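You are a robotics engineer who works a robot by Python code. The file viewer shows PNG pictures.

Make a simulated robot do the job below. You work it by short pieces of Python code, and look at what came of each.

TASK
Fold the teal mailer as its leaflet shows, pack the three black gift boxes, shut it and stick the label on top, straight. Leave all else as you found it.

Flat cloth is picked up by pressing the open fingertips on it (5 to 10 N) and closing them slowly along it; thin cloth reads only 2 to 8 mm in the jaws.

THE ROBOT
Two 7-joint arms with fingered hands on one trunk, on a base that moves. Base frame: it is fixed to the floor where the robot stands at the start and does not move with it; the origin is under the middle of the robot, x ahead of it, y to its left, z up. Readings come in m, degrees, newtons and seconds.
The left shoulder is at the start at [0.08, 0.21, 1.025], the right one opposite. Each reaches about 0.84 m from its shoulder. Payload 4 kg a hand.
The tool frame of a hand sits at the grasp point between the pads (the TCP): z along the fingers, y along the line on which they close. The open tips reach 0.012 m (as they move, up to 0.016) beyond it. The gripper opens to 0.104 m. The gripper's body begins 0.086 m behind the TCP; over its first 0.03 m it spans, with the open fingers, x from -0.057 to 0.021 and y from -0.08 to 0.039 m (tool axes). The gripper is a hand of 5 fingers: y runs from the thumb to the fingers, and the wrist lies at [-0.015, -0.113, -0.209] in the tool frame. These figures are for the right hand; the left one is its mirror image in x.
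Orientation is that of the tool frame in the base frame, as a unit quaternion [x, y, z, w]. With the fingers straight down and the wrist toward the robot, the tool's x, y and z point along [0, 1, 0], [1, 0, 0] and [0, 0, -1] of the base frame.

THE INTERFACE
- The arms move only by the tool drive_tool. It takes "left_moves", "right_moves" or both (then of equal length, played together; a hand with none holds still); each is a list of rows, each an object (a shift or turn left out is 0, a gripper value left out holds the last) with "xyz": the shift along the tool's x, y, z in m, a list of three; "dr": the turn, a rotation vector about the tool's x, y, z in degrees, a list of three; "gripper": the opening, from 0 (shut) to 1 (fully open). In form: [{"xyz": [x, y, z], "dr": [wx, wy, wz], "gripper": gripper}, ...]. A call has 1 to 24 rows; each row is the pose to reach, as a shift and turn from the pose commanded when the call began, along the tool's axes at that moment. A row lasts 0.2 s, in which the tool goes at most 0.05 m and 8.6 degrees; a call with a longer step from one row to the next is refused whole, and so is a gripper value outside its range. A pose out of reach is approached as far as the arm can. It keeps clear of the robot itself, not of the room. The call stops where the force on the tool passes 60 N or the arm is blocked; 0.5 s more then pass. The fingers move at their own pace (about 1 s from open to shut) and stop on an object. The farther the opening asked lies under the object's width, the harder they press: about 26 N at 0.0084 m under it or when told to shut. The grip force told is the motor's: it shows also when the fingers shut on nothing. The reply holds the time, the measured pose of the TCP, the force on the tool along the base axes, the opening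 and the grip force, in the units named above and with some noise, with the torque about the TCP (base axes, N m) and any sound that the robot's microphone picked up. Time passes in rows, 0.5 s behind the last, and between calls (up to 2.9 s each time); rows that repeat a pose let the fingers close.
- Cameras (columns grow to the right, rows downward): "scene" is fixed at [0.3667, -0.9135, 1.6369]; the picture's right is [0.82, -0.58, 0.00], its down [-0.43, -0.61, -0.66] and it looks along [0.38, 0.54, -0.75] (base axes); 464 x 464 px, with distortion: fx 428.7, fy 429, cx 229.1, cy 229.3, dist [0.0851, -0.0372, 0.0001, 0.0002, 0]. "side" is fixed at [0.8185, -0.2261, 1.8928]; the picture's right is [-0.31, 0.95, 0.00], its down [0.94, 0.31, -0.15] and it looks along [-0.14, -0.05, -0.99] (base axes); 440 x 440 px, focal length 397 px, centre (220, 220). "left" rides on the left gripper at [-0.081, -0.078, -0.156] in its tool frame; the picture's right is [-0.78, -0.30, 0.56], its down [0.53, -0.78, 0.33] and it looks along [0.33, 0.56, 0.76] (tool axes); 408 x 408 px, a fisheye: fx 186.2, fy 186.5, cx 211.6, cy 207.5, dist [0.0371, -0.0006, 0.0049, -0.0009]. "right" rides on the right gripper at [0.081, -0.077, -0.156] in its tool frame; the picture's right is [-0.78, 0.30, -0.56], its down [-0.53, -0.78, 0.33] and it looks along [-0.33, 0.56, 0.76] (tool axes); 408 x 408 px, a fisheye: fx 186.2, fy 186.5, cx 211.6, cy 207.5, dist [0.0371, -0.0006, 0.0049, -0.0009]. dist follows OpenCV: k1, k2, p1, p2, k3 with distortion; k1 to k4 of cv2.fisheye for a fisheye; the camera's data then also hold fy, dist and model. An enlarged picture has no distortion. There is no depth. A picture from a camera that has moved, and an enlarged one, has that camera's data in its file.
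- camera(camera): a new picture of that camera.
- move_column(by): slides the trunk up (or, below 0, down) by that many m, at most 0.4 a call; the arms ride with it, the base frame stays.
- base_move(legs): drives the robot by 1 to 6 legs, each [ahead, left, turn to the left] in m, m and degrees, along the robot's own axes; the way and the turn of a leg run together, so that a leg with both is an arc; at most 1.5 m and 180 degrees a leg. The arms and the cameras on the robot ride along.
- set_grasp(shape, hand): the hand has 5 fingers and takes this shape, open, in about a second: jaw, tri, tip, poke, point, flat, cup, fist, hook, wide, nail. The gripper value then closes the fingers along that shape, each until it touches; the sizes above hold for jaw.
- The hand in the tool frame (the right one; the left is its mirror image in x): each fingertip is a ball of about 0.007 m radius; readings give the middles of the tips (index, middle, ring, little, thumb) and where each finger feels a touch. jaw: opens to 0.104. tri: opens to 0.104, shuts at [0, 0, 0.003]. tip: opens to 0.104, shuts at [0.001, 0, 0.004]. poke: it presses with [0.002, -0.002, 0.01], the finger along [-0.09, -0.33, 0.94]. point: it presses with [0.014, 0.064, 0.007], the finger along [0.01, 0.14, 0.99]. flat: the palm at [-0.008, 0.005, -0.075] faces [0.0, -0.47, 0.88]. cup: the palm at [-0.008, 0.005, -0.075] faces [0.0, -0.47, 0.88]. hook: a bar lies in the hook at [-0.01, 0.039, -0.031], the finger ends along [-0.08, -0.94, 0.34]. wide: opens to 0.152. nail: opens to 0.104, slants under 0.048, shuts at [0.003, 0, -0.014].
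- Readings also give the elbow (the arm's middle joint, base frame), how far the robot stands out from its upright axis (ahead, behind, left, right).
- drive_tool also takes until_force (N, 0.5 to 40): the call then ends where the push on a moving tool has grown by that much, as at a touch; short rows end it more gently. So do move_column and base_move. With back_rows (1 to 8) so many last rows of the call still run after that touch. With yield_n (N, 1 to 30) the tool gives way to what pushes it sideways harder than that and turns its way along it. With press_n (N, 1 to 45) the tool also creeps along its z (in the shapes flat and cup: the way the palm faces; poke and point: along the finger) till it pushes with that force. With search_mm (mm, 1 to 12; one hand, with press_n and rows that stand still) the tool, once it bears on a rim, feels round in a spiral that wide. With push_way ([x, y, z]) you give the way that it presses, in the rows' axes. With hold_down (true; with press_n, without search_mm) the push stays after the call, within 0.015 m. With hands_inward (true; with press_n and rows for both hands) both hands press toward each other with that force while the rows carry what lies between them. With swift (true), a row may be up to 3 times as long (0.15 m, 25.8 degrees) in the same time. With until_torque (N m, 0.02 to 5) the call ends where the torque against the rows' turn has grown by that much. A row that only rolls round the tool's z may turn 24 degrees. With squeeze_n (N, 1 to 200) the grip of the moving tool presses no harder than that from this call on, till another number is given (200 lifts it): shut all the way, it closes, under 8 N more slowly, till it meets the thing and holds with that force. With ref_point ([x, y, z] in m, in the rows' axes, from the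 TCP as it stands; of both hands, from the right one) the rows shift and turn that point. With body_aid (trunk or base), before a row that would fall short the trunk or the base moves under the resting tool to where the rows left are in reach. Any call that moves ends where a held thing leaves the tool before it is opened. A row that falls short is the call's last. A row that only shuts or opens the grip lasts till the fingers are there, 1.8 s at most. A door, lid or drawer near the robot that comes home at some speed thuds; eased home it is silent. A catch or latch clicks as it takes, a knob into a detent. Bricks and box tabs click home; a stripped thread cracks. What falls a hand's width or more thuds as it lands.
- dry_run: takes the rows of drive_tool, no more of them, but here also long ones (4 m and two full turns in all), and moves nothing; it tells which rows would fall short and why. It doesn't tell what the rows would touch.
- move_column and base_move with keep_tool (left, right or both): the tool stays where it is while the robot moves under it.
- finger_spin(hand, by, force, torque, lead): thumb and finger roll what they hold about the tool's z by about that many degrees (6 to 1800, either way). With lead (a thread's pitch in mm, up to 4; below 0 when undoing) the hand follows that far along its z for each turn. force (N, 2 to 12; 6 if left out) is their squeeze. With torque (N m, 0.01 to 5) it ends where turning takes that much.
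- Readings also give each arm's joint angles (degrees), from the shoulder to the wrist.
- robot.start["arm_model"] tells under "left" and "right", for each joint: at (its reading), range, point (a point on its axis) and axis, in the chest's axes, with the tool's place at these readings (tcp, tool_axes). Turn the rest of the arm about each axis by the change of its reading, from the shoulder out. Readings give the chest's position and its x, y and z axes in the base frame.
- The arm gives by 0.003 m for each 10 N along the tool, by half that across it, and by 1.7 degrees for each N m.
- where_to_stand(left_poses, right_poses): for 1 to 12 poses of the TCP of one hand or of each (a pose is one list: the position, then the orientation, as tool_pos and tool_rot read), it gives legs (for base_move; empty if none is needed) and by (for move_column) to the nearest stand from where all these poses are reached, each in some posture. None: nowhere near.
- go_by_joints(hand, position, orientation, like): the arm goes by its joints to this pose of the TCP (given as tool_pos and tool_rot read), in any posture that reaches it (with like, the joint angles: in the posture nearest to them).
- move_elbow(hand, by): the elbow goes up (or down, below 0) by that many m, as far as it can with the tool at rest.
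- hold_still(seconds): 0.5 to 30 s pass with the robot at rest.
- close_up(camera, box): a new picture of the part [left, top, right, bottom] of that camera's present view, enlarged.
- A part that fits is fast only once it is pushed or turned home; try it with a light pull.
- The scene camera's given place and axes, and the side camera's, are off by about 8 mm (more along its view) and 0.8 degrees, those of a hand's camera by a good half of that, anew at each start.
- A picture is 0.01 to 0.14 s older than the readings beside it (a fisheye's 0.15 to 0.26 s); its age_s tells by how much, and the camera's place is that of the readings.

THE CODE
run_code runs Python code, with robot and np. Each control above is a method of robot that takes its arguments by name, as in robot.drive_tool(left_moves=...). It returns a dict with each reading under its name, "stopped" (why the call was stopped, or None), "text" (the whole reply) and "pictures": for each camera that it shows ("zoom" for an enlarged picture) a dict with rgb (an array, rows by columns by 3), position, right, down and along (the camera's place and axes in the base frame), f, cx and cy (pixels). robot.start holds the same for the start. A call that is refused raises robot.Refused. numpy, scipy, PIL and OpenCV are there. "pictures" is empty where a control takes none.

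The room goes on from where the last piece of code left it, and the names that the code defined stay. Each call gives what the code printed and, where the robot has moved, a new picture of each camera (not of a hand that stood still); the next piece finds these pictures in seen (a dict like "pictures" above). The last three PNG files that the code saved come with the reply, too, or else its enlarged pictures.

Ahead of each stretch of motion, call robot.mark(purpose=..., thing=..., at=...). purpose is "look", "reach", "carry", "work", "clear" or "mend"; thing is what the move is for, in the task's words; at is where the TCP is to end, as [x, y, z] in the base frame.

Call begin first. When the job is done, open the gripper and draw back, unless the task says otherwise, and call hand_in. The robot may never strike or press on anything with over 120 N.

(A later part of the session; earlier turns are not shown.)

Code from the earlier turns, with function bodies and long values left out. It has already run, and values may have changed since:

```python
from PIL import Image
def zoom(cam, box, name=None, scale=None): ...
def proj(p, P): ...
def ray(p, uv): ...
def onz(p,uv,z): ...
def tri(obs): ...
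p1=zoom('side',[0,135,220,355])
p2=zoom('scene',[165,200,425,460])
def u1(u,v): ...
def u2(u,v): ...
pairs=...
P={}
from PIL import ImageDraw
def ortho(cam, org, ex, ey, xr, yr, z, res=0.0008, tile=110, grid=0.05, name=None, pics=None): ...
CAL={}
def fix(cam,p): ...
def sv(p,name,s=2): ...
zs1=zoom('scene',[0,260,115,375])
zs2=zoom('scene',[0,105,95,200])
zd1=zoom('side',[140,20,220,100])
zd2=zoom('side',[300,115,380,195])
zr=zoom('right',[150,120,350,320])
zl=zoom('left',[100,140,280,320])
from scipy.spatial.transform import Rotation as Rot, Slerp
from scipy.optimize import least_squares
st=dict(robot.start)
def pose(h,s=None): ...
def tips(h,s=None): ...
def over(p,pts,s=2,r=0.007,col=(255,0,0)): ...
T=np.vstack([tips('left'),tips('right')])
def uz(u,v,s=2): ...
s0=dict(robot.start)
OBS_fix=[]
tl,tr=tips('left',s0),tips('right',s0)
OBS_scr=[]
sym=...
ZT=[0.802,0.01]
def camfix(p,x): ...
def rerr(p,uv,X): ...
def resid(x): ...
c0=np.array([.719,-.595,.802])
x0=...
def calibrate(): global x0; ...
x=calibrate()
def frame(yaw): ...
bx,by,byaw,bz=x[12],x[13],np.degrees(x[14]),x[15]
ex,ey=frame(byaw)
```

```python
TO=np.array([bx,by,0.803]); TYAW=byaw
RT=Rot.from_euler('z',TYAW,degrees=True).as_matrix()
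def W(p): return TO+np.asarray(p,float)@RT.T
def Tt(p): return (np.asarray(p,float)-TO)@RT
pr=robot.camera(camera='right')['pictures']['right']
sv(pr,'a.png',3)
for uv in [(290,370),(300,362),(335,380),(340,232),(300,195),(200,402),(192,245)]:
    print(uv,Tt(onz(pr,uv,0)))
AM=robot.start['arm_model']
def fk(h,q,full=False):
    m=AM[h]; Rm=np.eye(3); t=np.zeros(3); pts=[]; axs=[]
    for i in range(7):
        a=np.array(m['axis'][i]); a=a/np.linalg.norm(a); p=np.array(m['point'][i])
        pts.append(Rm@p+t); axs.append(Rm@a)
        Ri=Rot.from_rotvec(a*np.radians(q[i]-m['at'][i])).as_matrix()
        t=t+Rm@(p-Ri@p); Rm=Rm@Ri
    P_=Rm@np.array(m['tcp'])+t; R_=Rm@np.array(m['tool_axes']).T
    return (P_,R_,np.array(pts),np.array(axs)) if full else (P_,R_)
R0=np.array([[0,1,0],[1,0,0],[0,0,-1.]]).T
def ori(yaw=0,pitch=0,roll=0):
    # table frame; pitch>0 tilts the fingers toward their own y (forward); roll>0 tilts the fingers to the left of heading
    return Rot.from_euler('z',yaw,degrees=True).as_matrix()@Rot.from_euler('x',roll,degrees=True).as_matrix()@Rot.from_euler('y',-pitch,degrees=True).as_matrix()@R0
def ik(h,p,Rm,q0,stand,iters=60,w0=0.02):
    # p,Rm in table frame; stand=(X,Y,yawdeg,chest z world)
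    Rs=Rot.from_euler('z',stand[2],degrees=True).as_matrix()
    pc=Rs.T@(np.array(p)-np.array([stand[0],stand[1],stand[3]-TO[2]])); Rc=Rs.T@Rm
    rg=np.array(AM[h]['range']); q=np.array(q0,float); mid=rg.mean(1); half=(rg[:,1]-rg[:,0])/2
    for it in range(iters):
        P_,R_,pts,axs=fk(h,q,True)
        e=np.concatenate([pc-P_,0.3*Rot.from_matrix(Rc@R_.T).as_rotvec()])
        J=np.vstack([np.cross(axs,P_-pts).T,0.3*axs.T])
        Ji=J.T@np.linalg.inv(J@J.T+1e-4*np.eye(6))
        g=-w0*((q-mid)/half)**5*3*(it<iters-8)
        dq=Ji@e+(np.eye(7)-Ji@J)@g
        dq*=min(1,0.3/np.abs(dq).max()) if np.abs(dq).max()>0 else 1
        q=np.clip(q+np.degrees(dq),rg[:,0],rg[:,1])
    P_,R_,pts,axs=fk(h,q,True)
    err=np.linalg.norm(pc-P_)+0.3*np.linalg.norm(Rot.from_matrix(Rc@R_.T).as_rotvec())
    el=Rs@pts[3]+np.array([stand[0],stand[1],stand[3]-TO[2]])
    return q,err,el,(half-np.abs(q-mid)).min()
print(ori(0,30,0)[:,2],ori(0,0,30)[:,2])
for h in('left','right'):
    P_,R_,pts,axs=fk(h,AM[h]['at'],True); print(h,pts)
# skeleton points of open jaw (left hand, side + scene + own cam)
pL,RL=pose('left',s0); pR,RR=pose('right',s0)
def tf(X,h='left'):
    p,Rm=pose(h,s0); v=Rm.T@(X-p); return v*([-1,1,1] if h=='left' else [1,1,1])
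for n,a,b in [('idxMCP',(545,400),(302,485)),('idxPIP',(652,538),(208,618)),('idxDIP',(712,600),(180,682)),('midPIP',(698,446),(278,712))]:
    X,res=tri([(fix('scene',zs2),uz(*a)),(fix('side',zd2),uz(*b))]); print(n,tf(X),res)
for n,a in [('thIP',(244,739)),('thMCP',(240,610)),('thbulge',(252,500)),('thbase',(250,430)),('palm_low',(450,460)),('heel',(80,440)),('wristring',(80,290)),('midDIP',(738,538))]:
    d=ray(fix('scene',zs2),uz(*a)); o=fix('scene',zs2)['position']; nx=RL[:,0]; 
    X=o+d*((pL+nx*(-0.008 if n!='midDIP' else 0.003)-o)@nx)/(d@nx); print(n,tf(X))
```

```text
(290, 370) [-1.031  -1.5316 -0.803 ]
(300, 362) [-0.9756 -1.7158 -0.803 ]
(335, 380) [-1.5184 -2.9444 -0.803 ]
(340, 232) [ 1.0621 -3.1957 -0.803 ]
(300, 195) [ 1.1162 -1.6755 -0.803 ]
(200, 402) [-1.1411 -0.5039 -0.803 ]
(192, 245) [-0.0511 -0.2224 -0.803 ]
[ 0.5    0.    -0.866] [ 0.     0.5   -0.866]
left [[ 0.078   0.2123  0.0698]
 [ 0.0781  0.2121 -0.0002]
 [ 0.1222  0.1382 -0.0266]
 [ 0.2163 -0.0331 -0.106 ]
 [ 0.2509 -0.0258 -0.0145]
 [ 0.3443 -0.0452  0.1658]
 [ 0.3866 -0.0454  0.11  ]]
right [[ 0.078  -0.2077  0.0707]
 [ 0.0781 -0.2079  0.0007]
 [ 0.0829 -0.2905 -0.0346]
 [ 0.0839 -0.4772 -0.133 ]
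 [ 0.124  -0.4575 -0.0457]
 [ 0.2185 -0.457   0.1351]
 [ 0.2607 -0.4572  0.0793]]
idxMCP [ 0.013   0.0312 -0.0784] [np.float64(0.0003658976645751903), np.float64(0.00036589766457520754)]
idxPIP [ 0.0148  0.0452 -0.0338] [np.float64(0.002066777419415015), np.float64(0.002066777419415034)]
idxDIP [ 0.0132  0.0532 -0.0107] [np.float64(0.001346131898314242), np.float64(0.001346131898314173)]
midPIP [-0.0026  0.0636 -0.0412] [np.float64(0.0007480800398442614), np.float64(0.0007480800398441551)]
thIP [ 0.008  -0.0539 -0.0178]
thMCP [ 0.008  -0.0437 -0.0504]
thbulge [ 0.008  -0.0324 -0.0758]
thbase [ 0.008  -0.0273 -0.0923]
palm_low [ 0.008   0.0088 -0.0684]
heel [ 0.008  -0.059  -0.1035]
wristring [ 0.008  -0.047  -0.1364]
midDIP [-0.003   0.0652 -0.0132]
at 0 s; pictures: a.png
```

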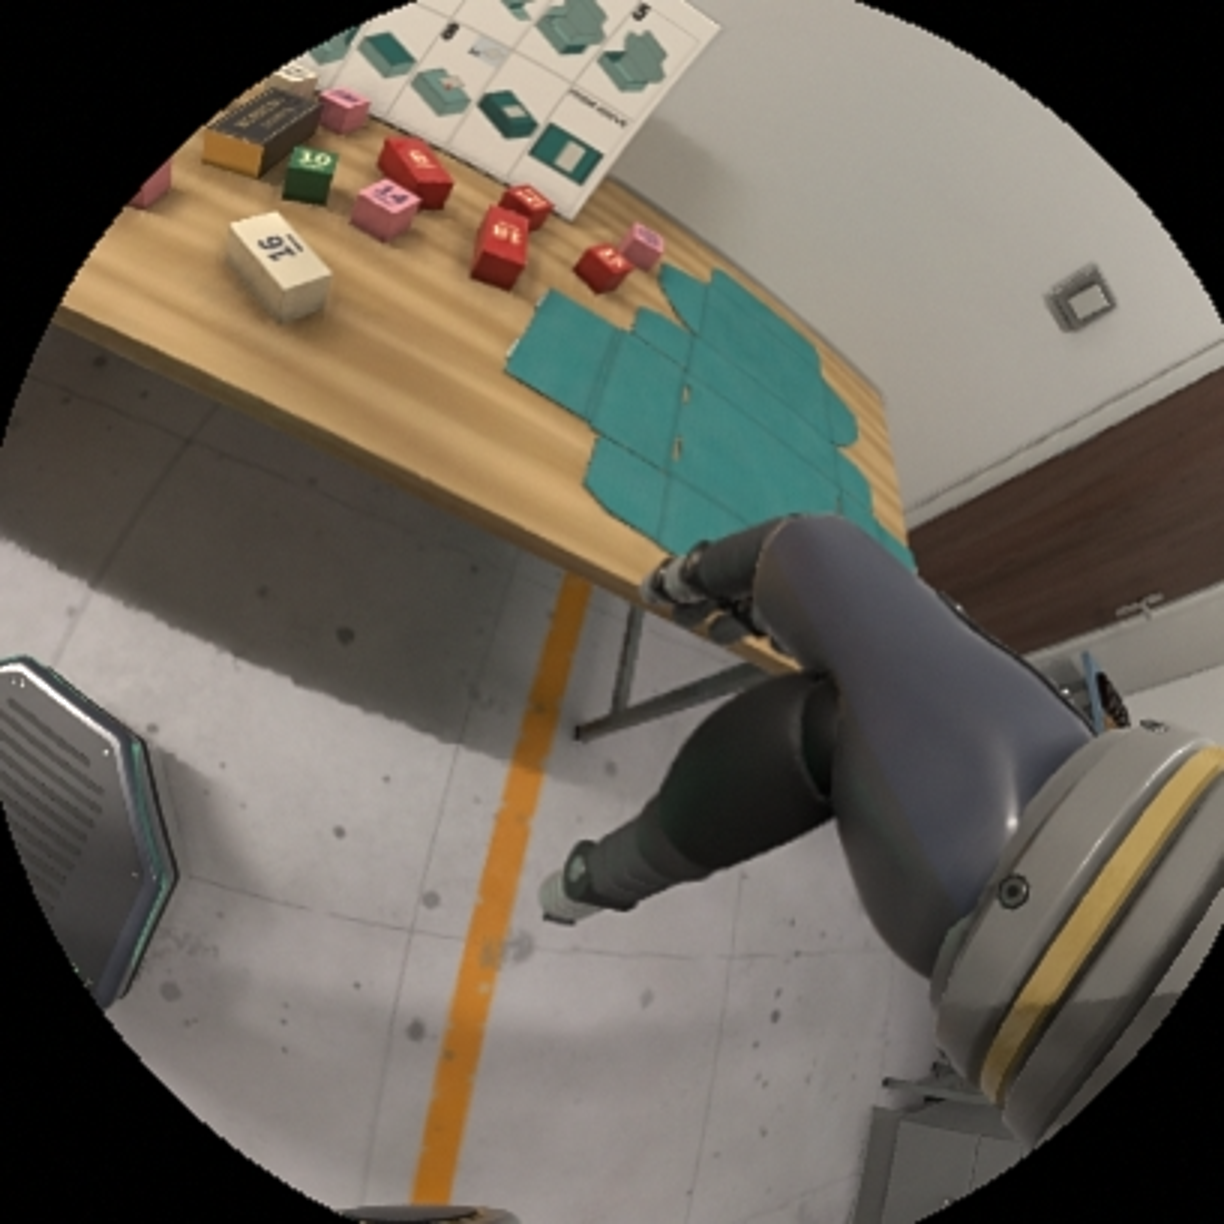

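```python
def chain(h,poses,stand,q0=None,n=4,verbose=True):
    q=np.array(q0 if q0 is not None else st[h+'_joint angles'],float); out=[]; prev=None
    for p,Rm in poses:
        p=np.array(p,float)
        if prev is not None:
            sl=Slerp([0,1],Rot.from_matrix([prev[1],Rm]))
            for t in np.arange(1,n)/n: q,*_=ik(h,prev[0]*(1-t)+p*t,sl(t).as_matrix(),q,stand,iters=15)
        q,err,el,mg=ik(h,p,Rm,q,stand,iters=40); prev=(p,Rm); out.append((q,err,el,mg))
        if verbose: print(h,np.round(p,3),'q',np.round(q),'err %.4f'%err,'elbow',np.round(el,2),'margin %.0f'%mg)
    return out
FT=np.array([-0.005,0.106,-0.022])
def at(pt,Rm,off): return np.array(pt)-Rm@off, Rm
def keys1(B1):
    L=[((-0.02,0,0.10),ori(-30)),((-0.02,0,0.012),ori(-30)),((B1[0]-0.02,B1[1],0.012),ori(-30))]
    Rr=[at((B1[0]+0.2,-0.42,0.1),ori(70,20),FT),at((B1[0]+0.22,-0.285,-0.02),ori(85,28),FT)]
    for a in (45,90,125):
        a=np.radians(a); Rr.append(at((B1[0]+0.0765+0.145*np.cos(a),-0.285,0.145*np.sin(a)),ori(90,28),FT))
    return L,Rr
for stand in [(-0.55,-0.3,20,1.15),(-0.55,-0.35,25,1.2),(-0.6,-0.3,20,1.15)]:
    print(stand); L,Rr=keys1((-0.10,-0.19)); chain('left',L,stand); chain('right',Rr,stand)
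```

```text
(-0.55, -0.3, 20, 1.15)
left [-0.02  0.    0.1 ] q [-26.  57.  43.  72.  -4. -98. -60.] err 0.0000 elbow [-0.31 -0.11  0.17] margin 17
left [-0.02   0.     0.012] q [-26.  49.  46.  67.  -0. -87. -64.] err 0.0000 elbow [-0.34 -0.11  0.14] margin 28
left [-0.12  -0.19   0.012] q [-62.  26.  44.  98.   2. -86. -34.] err 0.0000 elbow [-0.47 -0.17  0.07] margin 29
right [ 0.064 -0.505  0.043] q [ 68.  48. -43.  62.  87. -87. -77.] err 0.0000 elbow [-0.27 -0.64  0.14] margin 28
right [ 0.108 -0.368 -0.089] q [  30.   61.  -32.    2.   98.  -82. -122.] err 0.0627 elbow [-0.16 -0.52  0.19] margin 0
right [ 0.074 -0.368  0.033] q [ 47.  51. -39.  46.  95. -89. -90.] err 0.0000 elbow [-0.21 -0.58  0.15] margin 26
right [-0.029 -0.368  0.076] q [ 66.  39. -50.  82.  94. -91. -72.] err 0.0000 elbow [-0.29 -0.61  0.11] margin 24
right [-0.112 -0.368  0.05 ] q [ 84.  22. -58.  98.  86. -99. -73.] err 0.0000 elbow [-0.37 -0.57  0.07] margin 16
(-0.55, -0.35, 25, 1.2)
left [-0.02  0.    0.1 ] q [-21.  57.  41.  58.  -0. -89. -65.] err 0.0000 elbow [-0.33 -0.12  0.22] margin 26
left [-0.02   0.     0.012] q [-19.  51.  42.  50.   3. -77. -70.] err 0.0000 elbow [-0.35 -0.12  0.2 ] margin 38
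left [-0.12  -0.19   0.012] q [-56.  24.  42.  89.   8. -79. -42.] err 0.0000 elbow [-0.48 -0.19  0.12] margin 36
right [ 0.064 -0.505  0.043] q [ 72.  39. -44.  65.  82. -83. -79.] err 0.0000 elbow [-0.28 -0.65  0.16] margin 32
right [ 0.108 -0.368 -0.089] q [  30.   57.  -29.    2.   99.  -78. -126.] err 0.0851 elbow [-0.15 -0.54  0.22] margin 0
right [ 0.074 -0.368  0.033] q [ 47.  45. -37.  46.  91. -85. -93.] err 0.0000 elbow [-0.21 -0.59  0.17] margin 30
right [-0.029 -0.368  0.076] q [ 66.  29. -47.  82.  85. -90. -77.] err 0.0000 elbow [-0.3  -0.6   0.13] margin 25
right [-0.112 -0.368  0.05 ] q [  76.    8.  -44.   96.   72. -101.  -82.] err 0.0000 elbow [-0.38 -0.54  0.1 ] margin 14
(-0.6, -0.3, 20, 1.15)
left [-0.02  0.    0.1 ] q [-22.  63.  41.  56.  -6. -90. -58.] err 0.0000 elbow [-0.34 -0.09  0.2 ] margin 25
left [-0.02   0.     0.012] q [-21.  56.  43.  51.  -3. -79. -62.] err 0.0000 elbow [-0.36 -0.09  0.17] margin 36
left [-0.12  -0.19   0.012] q [-56.  35.  43.  86.  -2. -83. -38.] err 0.0000 elbow [-0.48 -0.18  0.09] margin 32
right [ 0.064 -0.505  0.043] q [ 59.  56. -41.  46.  89. -85. -82.] err 0.0000 elbow [-0.28 -0.63  0.17] margin 30
right [ 0.108 -0.368 -0.089] q [  22.   75.  -28.    2.   99.  -84. -135.] err 0.3809 elbow [-0.17 -0.49  0.25] margin 0
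right [ 0.074 -0.368  0.033] q [  36.   62.  -31.   21.   92.  -91. -100.] err 0.0000 elbow [-0.21 -0.55  0.19] margin 19
right [-0.029 -0.368  0.076] q [ 56.  44. -42.  68.  94. -92. -77.] err 0.0000 elbow [-0.3  -0.6   0.12] margin 23
right [-0.112 -0.368  0.05 ] q [ 73.  31. -54.  87.  90. -93. -75.] err 0.0000 elbow [-0.38 -0.59  0.08] margin 22
at 0 s; pictures: none, as the robot has not moved
```

```python
def keys1(B1):
    L=[((-0.035,0,0.10),ori(0)),((-0.035,0,0.012),ori(0)),((B1[0]-0.035,B1[1],0.012),ori(0)),((-0.175,-0.03,0.012),ori(0))]
    Rr=[at((B1[0]+0.2,-0.42,0.1),ori(70,20),FT),at((B1[0]+0.21,-0.285,-0.02),ori(88,28),FT)]
    for a in (45,90,130):
        a=np.radians(a); Rr.append(at((B1[0]+0.0765+0.135*np.cos(a),-0.285,0.135*np.sin(a)),ori(90,28),FT))
    return L,Rr
for stand in [(-0.50,-0.33,28,1.15),(-0.52,-0.33,28,1.17),(-0.52,-0.28,20,1.15)]:
    print(stand); L,Rr=keys1((-0.105,-0.19)); chain('left',L,stand); chain('right',Rr,stand)
```

```text
(-0.5, -0.33, 28, 1.15)
left [-0.035  0.     0.1  ] q [-40.  49.  44.  88. -14. -92. -36.] err 0.0000 elbow [-0.32 -0.16  0.14] margin 23
left [-0.035  0.     0.012] q [-43.  39.  50.  84.  -8. -79. -37.] err 0.0000 elbow [-0.36 -0.17  0.11] margin 36
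left [-0.14  -0.19   0.012] q [-75.  14.  37. 110. -13. -84.   5.] err 0.0000 elbow [-0.5  -0.15  0.05] margin 31
left [-0.175 -0.03   0.012] q [-50.   9.  47. 115.   9. -88. -24.] err 0.0000 elbow [-0.5  -0.13  0.05] margin 27
right [ 0.059 -0.505  0.043] q [ 85.  33. -39.  82.  79. -96. -72.] err 0.0000 elbow [-0.26 -0.61  0.09] margin 19
right [ 0.097 -0.368 -0.089] q [  57.   38.  -42.   44.   91.  -83. -103.] err 0.0000 elbow [-0.19 -0.57  0.1 ] margin 32
right [ 0.062 -0.368  0.026] q [ 68.  36. -47.  72.  90. -90. -81.] err 0.0000 elbow [-0.22 -0.6   0.1 ] margin 25
right [-0.034 -0.368  0.066] q [  83.   22.  -50.   99.   85. -100.  -70.] err 0.0000 elbow [-0.29 -0.57  0.06] margin 15
right [-0.12  -0.368  0.034] q [  71.   -3.  -21.  111.   70. -115.  -81.] err 0.0263 elbow [-0.36 -0.46  0.05] margin 0
(-0.52, -0.33, 28, 1.17)
left [-0.035  0.     0.1  ] q [-38.  48.  43.  83. -13. -87. -34.] err 0.0000 elbow [-0.34 -0.16  0.16] margin 28
left [-0.035  0.     0.012] q [-40.  40.  47.  77.  -8. -74. -36.] err 0.0000 elbow [-0.38 -0.16  0.13] margin 41
left [-0.14  -0.19   0.012] q [-72.  15.  36. 104. -13. -79.   4.] err 0.0000 elbow [-0.51 -0.16  0.07] margin 35
left [-0.175 -0.03   0.012] q [-50.  10.  45. 110.   8. -83. -24.] err 0.0000 elbow [-0.52 -0.13  0.07] margin 32
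right [ 0.059 -0.505  0.043] q [ 82.  35. -40.  76.  79. -92. -76.] err 0.0000 elbow [-0.27 -0.61  0.11] margin 23
right [ 0.097 -0.368 -0.089] q [  50.   43.  -39.   30.   94.  -82. -110.] err 0.0000 elbow [-0.18 -0.56  0.14] margin 28
right [ 0.062 -0.368  0.026] q [ 64.  38. -45.  64.  91. -89. -86.] err 0.0000 elbow [-0.22 -0.59  0.12] margin 26
right [-0.034 -0.368  0.066] q [ 81.  24. -49.  92.  85. -97. -74.] err 0.0000 elbow [-0.3  -0.57  0.09] margin 18
right [-0.12  -0.368  0.034] q [  76.   -0.  -28.  105.   69. -114.  -84.] err 0.0000 elbow [-0.37 -0.47  0.07] margin 1
(-0.52, -0.28, 20, 1.15)
left [-0.035  0.     0.1  ] q [-41.  46.  46.  94. -17. -93. -31.] err 0.0000 elbow [-0.33 -0.14  0.13] margin 22
left [-0.035  0.     0.012] q [-45.  36.  52.  90. -11. -79. -31.] err 0.0000 elbow [-0.37 -0.14  0.1 ] margin 36
left [-0.14  -0.19   0.012] q [-76.  15.  36. 109. -19. -84.  13.] err 0.0000 elbow [-0.49 -0.11  0.05] margin 31
left [-0.175 -0.03   0.012] q [-55.   2.  45. 120.   5. -85. -10.] err 0.0000 elbow [-0.53 -0.06  0.05] margin 27
right [ 0.059 -0.505  0.043] q [ 75.  44. -44.  69.  86. -91. -77.] err 0.0000 elbow [-0.27 -0.62  0.12] margin 24
right [ 0.097 -0.368 -0.089] q [  42.   50.  -40.   22.   97.  -85. -113.] err 0.0000 elbow [-0.18 -0.54  0.14] margin 20
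right [ 0.062 -0.368  0.026] q [ 57.  45. -47.  58.  96. -90. -87.] err 0.0000 elbow [-0.22 -0.58  0.13] margin 25
right [-0.034 -0.368  0.066] q [ 77.  35. -56.  88.  95. -94. -74.] err 0.0000 elbow [-0.3  -0.59  0.1 ] margin 21
right [-0.12  -0.368  0.034] q [  91.   11.  -53.  102.   79. -111.  -79.] err 0.0000 elbow [-0.37 -0.5   0.05] margin 4
at 0 s; pictures: none, as the robot has not moved
```

```python
from scipy.interpolate import PchipInterpolator
CMD={}; GR={'left':1.0,'right':1.0}
def tpose(h,s=None):
    p,Rm=pose(h,s); return Tt(p),RT.T@Rm
def sync(h=None):
    for k_ in ([h] if h else ['left','right']): CMD[k_]=tpose(k_)
def upd(r):
    for k_,v in r.items():
        if k_!='pictures': st[k_]=v
    st['last']=r
    return r
def ypr(Rm):
    y,r_,p_=Rot.from_matrix(Rm@R0.T).as_euler('ZXY',degrees=True); return np.round([y,-p_,r_],1)
def stand():
    x_,y_,hd=st['robot x, y, heading']; t=Tt([x_,y_,0]); return (t[0],t[1],hd-TYAW,st['chest position'][2])
def rep(r=None,hs=('left','right')):
    r=r or st['last']
    known=('left_','right_','time','trunk','robot x','stands','chest')
    ex_=[l for l in r['text'].split('\n') if not l.startswith(known) or 'touch' in l]
    print('t',r.get('time'),'stopped:',r.get('stopped'),ex_)
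    for h in hs:
        p,Rm=tpose(h); print('  ',h,np.round(p,4),ypr(Rm),'F',np.round(np.array(st[h+'_force'])@RT,1),'open',st[h+'_opening'],'ff',st[h+'_finger_force'],'q',np.round(st[h+'_joint angles']).astype(int).tolist())
def mark(purpose,thing,p): robot.mark(purpose=purpose,thing=thing,at=[round(float(v),4) for v in W(p)])
def leg_to(X,Y,hd):
    s=stand(); th=np.radians(hd-s[2]); a=np.radians(s[2])
    d=np.array([[np.cos(a),np.sin(a)],[-np.sin(a),np.cos(a)]])@np.array([X-s[0],Y-s[1]])
    if abs(th)>1e-4:
        V=np.array([[np.sin(th),-(1-np.cos(th))],[1-np.cos(th),np.sin(th)]])/th; d=np.linalg.solve(V,d)
    return [round(float(d[0]),4),round(float(d[1]),4),round(float(np.degrees(th)),2)]
print(stand()); lg=leg_to(-0.53,-0.30,24); print(lg)
mark('reach','teal mailer',(-0.08,-0.17,0.31))
rep(upd(robot.base_move(legs=[lg]))); print(stand())
rep(upd(robot.move_column(by=0.135))); print(stand())
sync()
```

```text
(np.float64(-0.6103058433167053), np.float64(0.6991546941770296), np.float64(-9.766118124567539), 1.024)
[-0.0447, -1.016, 33.77]
t 6.1 stopped: None []
   left [-0.0815 -0.1618  0.1782] [24.2 -0.1  0.1] F [-0.2  0.1 -0.5] open 0.1036 ff 0.1 q [-59, 73, 20, 87, -52, -115, 6]
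   right [-0.0398 -0.5612  0.1454] [24.2 -0.1  0.1] F [-0.4  0.5  0.4] open 0.1036 ff 0.1 q [87, 67, -29, 109, 76, -115, 0]
(np.float64(-0.5320811549527906), np.float64(-0.29667635481188814), np.float64(24.63388187543246), 1.0248)
t 8.3 stopped: None []
   left [-0.0818 -0.1608  0.311 ] [24.2 -0.2  0. ] F [0.5 0.1 0.2] open 0.1036 ff 0.0 q [-59, 73, 20, 87, -53, -116, 6]
   right [-0.0406 -0.5599  0.2803] [24.2 -0.1  0.1] F [ 0.1  0.8 -0.3] open 0.1036 ff 0.0 q [87, 67, -29, 109, 76, -115, 0]
(np.float64(-0.5320982896053479), np.float64(-0.2967748758943108), np.float64(24.63388187543246), 1.1577)
at 8 s; pictures: scene, right, left, side
```

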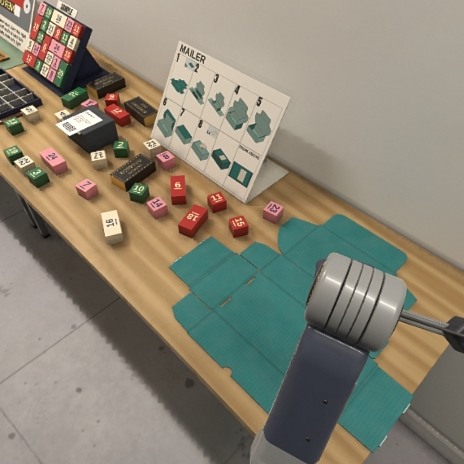

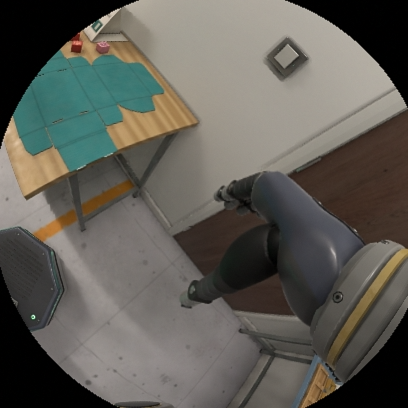

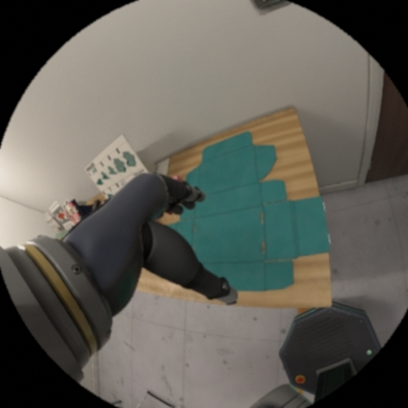

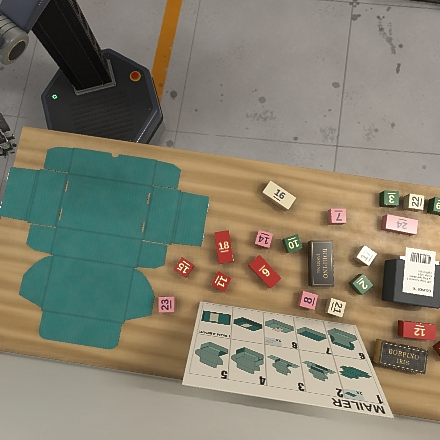

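```python
def Hrot(pt,ax,deg):
    Rm=Rot.from_rotvec(np.array(ax,float)*np.radians(deg)).as_matrix(); M=np.eye(4); M[:3,:3]=Rm; M[:3,3]=np.array(pt)-Rm@np.array(pt); return M
ZC=0.00075
BOX=dict(x=0,y=0,yaw=0,z=0,tx=0,ty=0,F=0,B=0,lid=0,tuck=0,dL=0,dR=0,eFL=0,eFR=0,eBL=0,eBR=0,oL=0,oR=0,sL=0,sR=0,iL=0,iR=0)
def panels(b):
    M0=np.eye(4); M0[:3,:3]=Rot.from_euler('ZYX',[b['yaw'],b['ty'],b['tx']],degrees=True).as_matrix(); M0[:3,3]=[b['x'],b['y'],b['z']]
    o={}
    def add(n,M,pl): o[n]=(M,np.array([[p[0],p[1],ZC,1] for p in pl])@M.T[:,:3])
    add('base',M0,[(-.0765,.1225),(.0765,.1225),(.0765,-.1225),(-.0765,-.1225)])
    MF=M0@Hrot((-.0765,0,ZC),(0,1,0),b['F']); add('F',MF,[(-.0765,.1197),(-.1535,.1197),(-.1535,-.1197),(-.0765,-.1197)])
    MB=M0@Hrot((.0765,0,ZC),(0,-1,0),b['B']); add('B',MB,[(.0765,.1197),(.1545,.1197),(.1545,-.1197),(.0765,-.1197)])
    ML=MB@Hrot((.1545,0,ZC),(0,-1,0),b['lid']); add('lid',ML,[(.1545,.1115),(.3035,.1115),(.3035,-.1115),(.1545,-.1115)])
    add('tuck',ML@Hrot((.3035,0,ZC),(0,-1,0),b['tuck']),[(.3035,.107),(.354,.107),(.369,.101),(.3755,.086),(.3755,-.086),(.369,-.101),(.354,-.107),(.3035,-.107)])
    for S_,s in (('L',1),('R',-1)):
        add('d'+S_,ML@Hrot((0,s*.1115,ZC),(s,0,0),b['d'+S_]),[(.1575,s*.1115),(.160,s*.125),(.173,s*.146),(.193,s*.164),(.220,s*.180),(.272,s*.180),(.297,s*.1115)])
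        add('eF'+S_,MF@Hrot((0,s*.1197,ZC),(s,0,0),b['eF'+S_]),[(-.0792,s*.1197),(-.0792,s*.188),(-.083,s*.1915),(-.136,s*.1915),(-.1485,s*.167),(-.152,s*.1197)])
        add('eB'+S_,MB@Hrot((0,s*.1197,ZC),(s,0,0),b['eB'+S_]),[(.0798,s*.1197),(.0798,s*.188),(.083,s*.1915),(.136,s*.1915),(.149,s*.167),(.1525,s*.1197)])
        MO=M0@Hrot((0,s*.1225,ZC),(s,0,0),b['o'+S_]); add('o'+S_,MO,[(-.0775,s*.1225),(-.0775,s*.201),(.0775,s*.201),(.0775,s*.1225)])
        MS=MO@Hrot((0,s*.201,ZC),(s,0,0),b['s'+S_]); add('s'+S_,MS,[(-.074,s*.201),(-.074,s*.207),(.074,s*.207),(.074,s*.201)])
        add('i'+S_,MS@Hrot((0,s*.207,ZC),(s,0,0),b['i'+S_]),[(-.074,s*.207),(-.0705,s*.283),(.0705,s*.283),(.074,s*.207)])
    return o
HCAL={}
def fix(cam,p):
    if p.get('fixed'): return p
    q=dict(p); q['fixed']=True
    if cam in CAL:
        Rm,t=CAL[cam]; q['position']=p['position']+t
        for k_ in ('right','down','along'): q[k_]=Rm@p[k_]
    elif cam in HCAL:
        x_=HCAL[cam]; C=np.array([p['right'],p['down'],p['along']]).T
        C2=C@Rot.from_rotvec(x_[:3]).as_matrix(); q['position']=p['position']+C@x_[3:6]
        q['right'],q['down'],q['along']=C2.T
    return q
def draw(p,polys,s=2,col=(255,255,0),pts=(),closed=True):
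    n=p['rgb'].shape; I=Image.fromarray(p['rgb']).resize((int(n[1]*s),int(n[0]*s)),Image.BICUBIC); d=ImageDraw.Draw(I)
    for pl in polys:
        pl=np.array(pl); m=len(pl)
        for i in range(m if closed else m-1):
            seg=W(np.linspace(pl[i],pl[(i+1)%m],8))
            if ((seg-p['position'])@p['along']<(0.02 if not p.get('model') else -0.02)).any(): continue
            uv=(proj(p,seg)+.5)*s-.5; d.line([tuple(a) for a in uv],fill=col)
    for X in pts:
        X=W(X); u,v=(proj(p,X)[0]+.5)*s-.5; rr=0.007*p['f']*s/np.linalg.norm(X-p['position']); d.ellipse([u-rr,v-rr,u+rr,v+rr],outline=(255,0,0))
    return I
def look(cam,center,rad,name=None,b=None,size=1000,wire=True,showtips=False):
    full=fix(cam,robot.camera(camera=cam)['pictures'][cam]); N=full['rgb'].shape[0]
    c=W(center); uv=proj(full,c)[0]; r=full['f']*rad/np.linalg.norm(c-full['position']); r=min(max(r,N/14),N/2-1)
    u=min(max(uv[0],r),N-r); v=min(max(uv[1],r),N-r)
    p=fix(cam,zoom(cam,[int(u-r),int(v-r),int(u+r),int(v+r)])); p['s']=size/p['rgb'].shape[1]
    pts=np.vstack([Tt(tips('left')),Tt(tips('right'))]) if showtips else ()
    I=draw(p,[v_[1] for v_ in panels(b or BOX).values()] if wire else [],s=p['s'],pts=pts)
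    if name: I.save(name)
    p['I']=I
    return p
def pk(p,u,v): return p,((u+.5)/p['s']-.5,(v+.5)/p['s']-.5)
hl=look('left',(0.08,-0.05,0),0.36,'a.png',size=1200); hr=look('right',(0.08,-0.05,0),0.30,'b.png',size=1200)
```

```text
at 8 s; pictures: a.png, b.png
```

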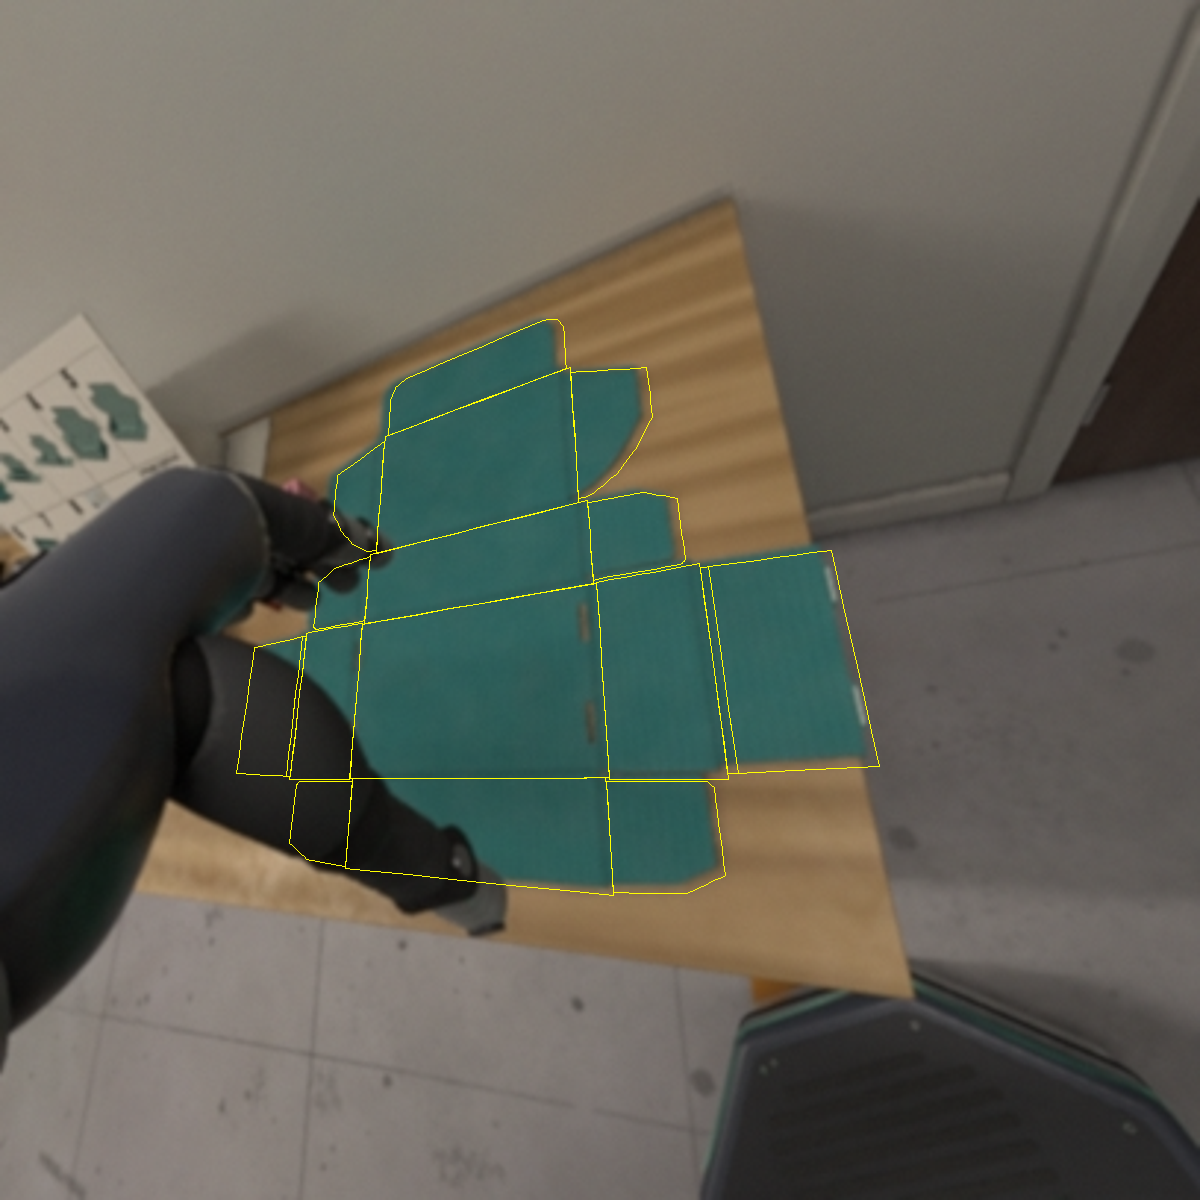

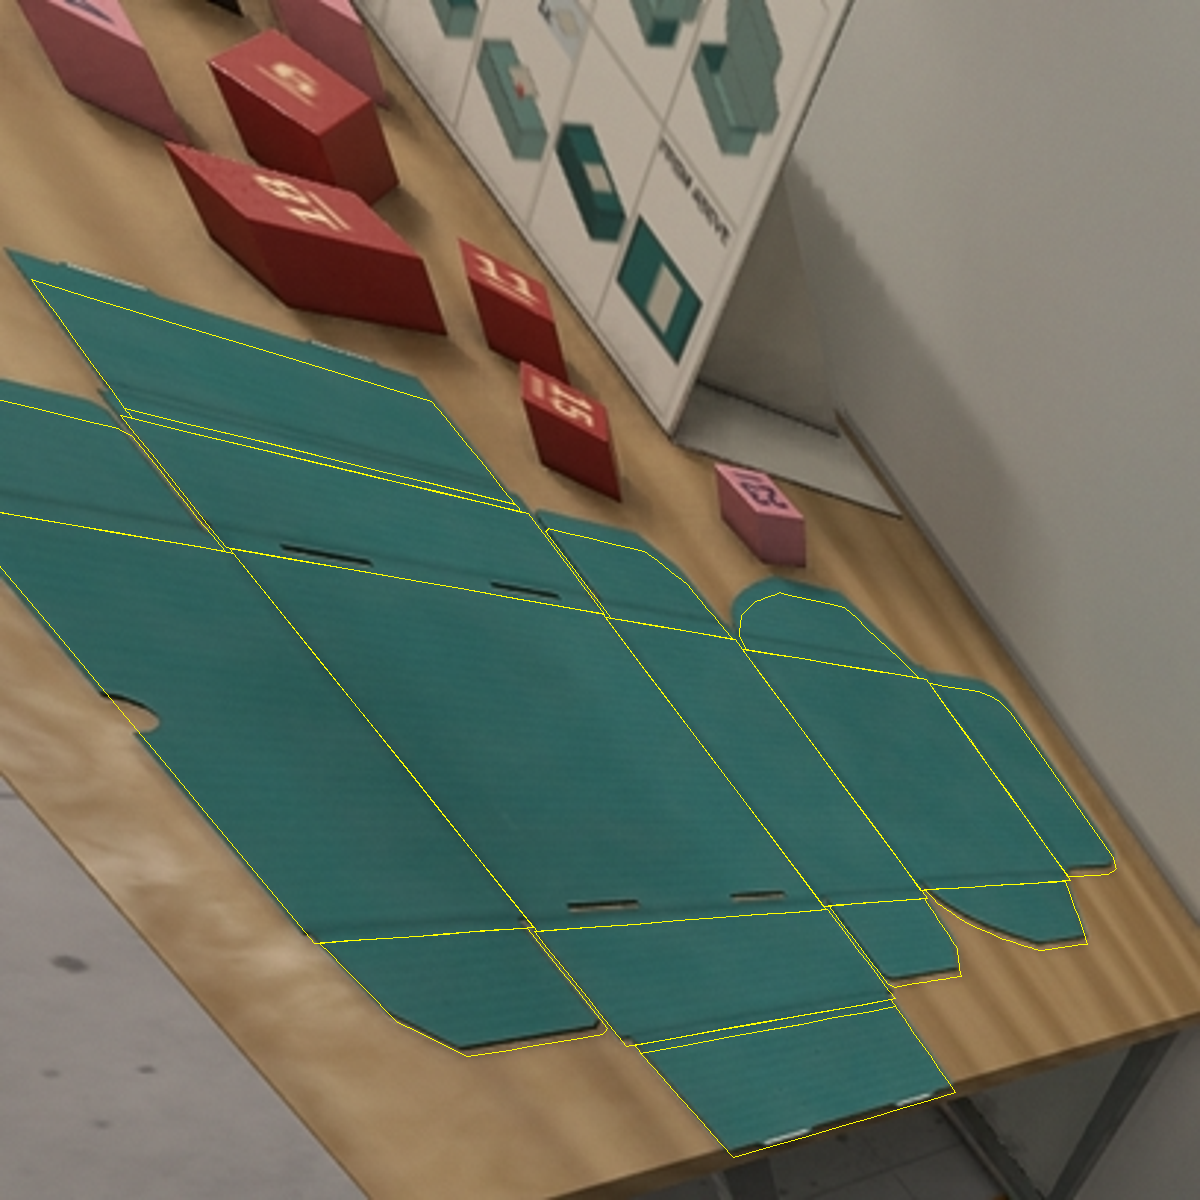

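```python
HOBS=[('left',hl,(865,756),(-.0705,-.283,.0015)),('left',hl,(820,549),(.0705,-.283,.0015)),('left',hl,(641,366),(.272,-.18,.0015)),('left',hl,(605,885),(-.1535,-.1197,.0015)),
('left',hl,(583,621),(.04,-.116,.001)),('left',hl,(590,721),(-.04,-.116,.001)),('left',hl,(913,997),(-.194,-.277,0)),
('right',hr,(5,247),(-.0705,.283,.0015)),('right',hr,(421,379),(.0705,.283,.0015)),('right',hr,(326,555),(-.04,.116,.001)),('right',hr,(526,590),(.04,.116,.001)),('right',hr,(603,905),(-.04,-.116,.001)),
('right',hr,(757,894),(.04,-.116,.001)),('right',hr,(728,1148),(-.0705,-.283,.0015)),('right',hr,(950,1083),(.0705,-.283,.0015)),('right',hr,(1083,934),(.272,-.18,.0015))]
def dense(h,wps,smooth=True):
    p0,Rm0=CMD[h]; Ps=[np.array(p0)]; Rs=[Rm0]; Gs=[GR[h]]
    for w in wps:
        Ps.append(np.array(w[0],float) if w[0] is not None else Ps[-1]); Rs.append(w[1] if len(w)>1 and w[1] is not None else Rs[-1]); Gs.append(w[2] if len(w)>2 and w[2] is not None else Gs[-1])
    return np.array(Ps),Rot.from_matrix(Rs),np.array(Gs)
def plan(h,wps,step=0.03,astep=7.0,gstep=0.2,n=None,smooth=True):
    Ps,Rs,Gs=dense(h,wps)
    c=[max(np.linalg.norm(Ps[i+1]-Ps[i])/step,np.degrees((Rs[i+1]*Rs[i].inv()).magnitude())/astep,abs(Gs[i+1]-Gs[i])/gstep,1e-3) for i in range(len(Ps)-1)]
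    s=np.concatenate([[0],np.cumsum(c)]); N=n or max(1,int(np.ceil(s[-1]-1e-6)))
    f=PchipInterpolator(s,Ps) if smooth and len(s)>2 else (lambda t: np.array([np.interp(t,s,Ps[:,k_]) for k_ in range(3)]).T)
    sl=Slerp(s,Rs)
    while True:
        t=np.linspace(0,s[-1],N+1); t[-1]=s[-1]; Pp=f(t); Rr=sl(t)
        ok=np.linalg.norm(np.diff(Pp,axis=0),axis=1).max()<0.048 and np.degrees((Rr[1:]*Rr[:-1].inv()).magnitude()).max()<8.4
        if ok: break
        N+=1
    return [(Pp[i],Rr[i].as_matrix(),float(np.interp(t[i],s,Gs))) for i in range(1,N+1)]
def rows(h,seq):
    p0,Rm0=CMD[h]; out=[]; g0=GR[h]
    for p,Rm,g in seq:
        d={'xyz':[round(float(v),5) for v in Rm0.T@(p-p0)],'dr':[round(float(v),3) for v in np.degrees(Rot.from_matrix(Rm0.T@Rm).as_rotvec())]}
        if abs(g-g0)>1e-6: d['gripper']=round(min(1,max(0,g)),4); g0=g
        out.append(d)
    return out
def run(seqs,dry=False,quiet=False,**kw):
    N=max(len(v) for v in seqs.values())
    for h in seqs: seqs[h]=seqs[h]+[seqs[h][-1]]*(N-len(seqs[h]))
    if dry:
        k_=int(np.ceil(N/24)); r=robot.dry_run(**{h+'_moves':rows(h,(v[::-1][::k_])[::-1]) for h,v in seqs.items()}); print(N,'rows; dry:',r['text']); return r
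    nch=int(np.ceil(N/24)); per=int(np.ceil(N/nch))
    for i in range(0,N,per):
        r=upd(robot.drive_tool(**{h+'_moves':rows(h,v[i:i+per]) for h,v in seqs.items()},**kw))
        for h,v in seqs.items():
            p,Rm,g=v[i:i+per][-1]; GR[h]=g; pm,Rmm=tpose(h)
            e=np.linalg.norm(pm-p); ea=np.degrees(Rot.from_matrix(Rmm.T@Rm).magnitude())
            if r['stopped'] or 'press_n' in kw or 'yield_n' in kw: sync(h)
            else:
                CMD[h]=(p,Rm)
                if e>0.004 or ea>2: print('!! off',h,np.round(pm-p,4),round(ea,1))
        if not quiet or r['stopped']: rep(r,hs=list(seqs))
        if r['stopped']: break
    return r
def go(left=None,right=None,step=0.03,astep=7.0,smooth=True,hold=0,**kw):
    w={h:v for h,v in (('left',left),('right',right)) if v is not None}
    seqs={h:plan(h,v,step,astep,smooth=smooth) for h,v in w.items()}
    N=max(len(v) for v in seqs.values())
    seqs={h:plan(h,v,step,astep,n=N,smooth=smooth) for h,v in w.items()}
    for h in seqs: seqs[h]+= [seqs[h][-1]]*hold
    return run(seqs,**kw)
wp=[((-0.035,0.0,0.04),ori(0),0.68)]
go(left=wp,dry=True)
mark('reach','teal mailer',(-0.035,0,0.013))
go(left=wp,step=0.035)
print(np.array(st['left_fingertips'])); print(Tt(tips('left')))
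```

```text
11 rows; dry: every row is in reach
left fingertips at the last pose, as now bent (base frame): [[0.744, -0.587, 0.842], [0.742, -0.57, 0.841], [0.74, -0.553, 0.845], [0.735, -0.539, 0.864], [0.628, -0.601, 0.843]]
t 11.4 stopped: None ["left joints allow a turn about the tool's z of: [110.0, -140.0]"]
   left [-0.037  -0.0001  0.0405] [-0.  -0.1 -0.1] F [0.6 0.2 0.5] open 0.0712 ff 0.1 q [-48, 44, 55, 85, -16, -80, -35]
[[-0.0063  0.0424  0.0033]
 [ 0.0117  0.0431  0.0035]
 [ 0.0273  0.0431 -0.0008]
 [ 0.0418  0.0446 -0.0128]
 [ 0.0003 -0.0433  0.0034]]
[[ 0.0053 -0.0065  0.0371]
 [ 0.0061  0.0115  0.0369]
 [ 0.0061  0.0272  0.0412]
 [ 0.0076  0.0417  0.0532]
 [-0.0803  0.0002  0.0372]]
at 11 s; pictures: scene, left, side
```

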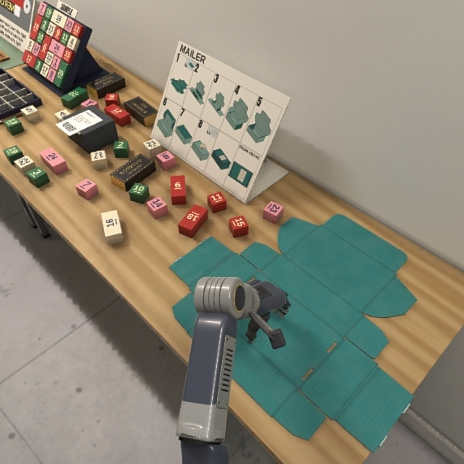

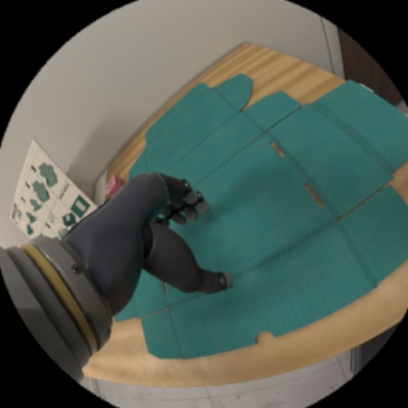

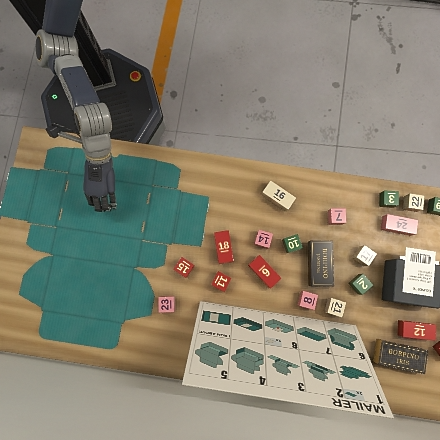

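```python
r=robot.camera(camera='left'); print(r.keys()); 
print([np.round(robot.camera(camera='left')['pictures']['left']['position'],4) for _ in range(4)])
za=look('side',(-0.04,0,0.12),0.09,'a.png',wire=False,showtips=True); sa=dict(st)
hl2=look('left',(0.0,-0.1,0),0.25,'b.png',size=1200)
mark('reach','teal mailer',(-0.035,0,0.012))
go(left=[((-0.035,0.0,0.0),None)],step=0.004,until_force=3)
print(Tt(tips('left'))); print(st['last']['text'])
```

```text
dict_keys(['stopped', 'text', 'taken', 'pictures'])
[array([ 0.6224, -0.6851,  0.9987]), array([ 0.6224, -0.6851,  0.9987]), array([ 0.6224, -0.6851,  0.9987]), array([ 0.6224, -0.6851,  0.9987])]
t 13.9 stopped: stopped in row 10 (left hand): the force on the tool changed by as much as was asked; the commanded pose now lies on the row's line, as far along as the tool got ['left_touch: [-, [0.0069, 0.0425, 0.0124], -, -, -]', "left joints allow a turn about the tool's z of: [110.0, -140.0]", "stopped in row 10 (left hand): the force on the tool changed by as much as was asked; the commanded pose now lies on the row's line, as far along as the tool got"]
   left [-0.0364  0.0008  0.0125] [-0.   0.1 -0.1] F [-0.1 -0.7  0.1] open 0.0711 ff 0.2 q [-48, 41, 56, 83, -13, -75, -35]
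[[ 0.006  -0.0056  0.0093]
 [ 0.0064  0.0121  0.0085]
 [ 0.0067  0.0281  0.0133]
 [ 0.0082  0.0426  0.0253]
 [-0.0797  0.0011  0.009 ]]
time: 13.9
left_tool_pos: [0.6861, -0.5909, 0.8155]
left_tool_rot: [0.644, 0.765, 0.0, 0.001]
left_force: [0.0, -0.7, 0.1]
left_ft_torque: [0.02, -0.01, 0.03]
left_opening: 0.0711
left_finger_force: 0.2
left_shape: jaw
left_fingertips: [[-0.0063, 0.0424, 0.0033], [0.0114, 0.0428, 0.004], [0.0273, 0.0431, -0.0008], [0.0418, 0.0446, -0.0128], [0.0003, -0.0433, 0.0034]]
left_touch: [-, [0.0069, 0.0425, 0.0124], -, -, -]
left_joint angles: [-47.7, 41.2, 56.2, 83.1, -13.3, -75.2, -35.3]
left_elbow: [0.3751, -0.8054, 0.9265]
right_tool_pos: [0.7792, -1.145, 1.0838]
right_tool_rot: [0.469, 0.883, 0.0, -0.001]
right_force: [0.2, -0.3, -0.5]
right_ft_torque: [-0.02, -0.01, 0.0]
right_opening: 0.1036
right_finger_force: 0.1
right_shape: jaw
right_fingertips: [[0.005, 0.0586, 0.0033], [-0.0114, 0.0591, 0.0051], [-0.0278, 0.0587, -0.0007], [-0.0431, 0.0575, -0.0187], [0.0006, -0.0584, 0.0015]]
right_joint angles: [86.8, 66.8, -29.4, 108.8, 76.0, -115.3, -0.1]
right_elbow: [0.5896, -1.3109, 1.0274]
left joints allow a turn about the tool's z of: [110.0, -140.0]
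trunk travel left (down, up): [-0.535, 0.305]
robot x, y, heading: [0.2487, -0.969, 34.5]
stands out: [0.645, 0.27, 0.299, 0.546]
chest position: [0.2527, -0.962, 1.1603]
chest axes: [[0.8282, 0.5604, -0.0019], [-0.5604, 0.8282, 0.0016], [0.0024, -0.0002, 1.0]]
stopped in row 10 (left hand): the force on the tool changed by as much as was asked; the commanded pose now lies on the row's line, as far along as the tool got
at 14 s; pictures: scene, left, side, a.png, b.png
```

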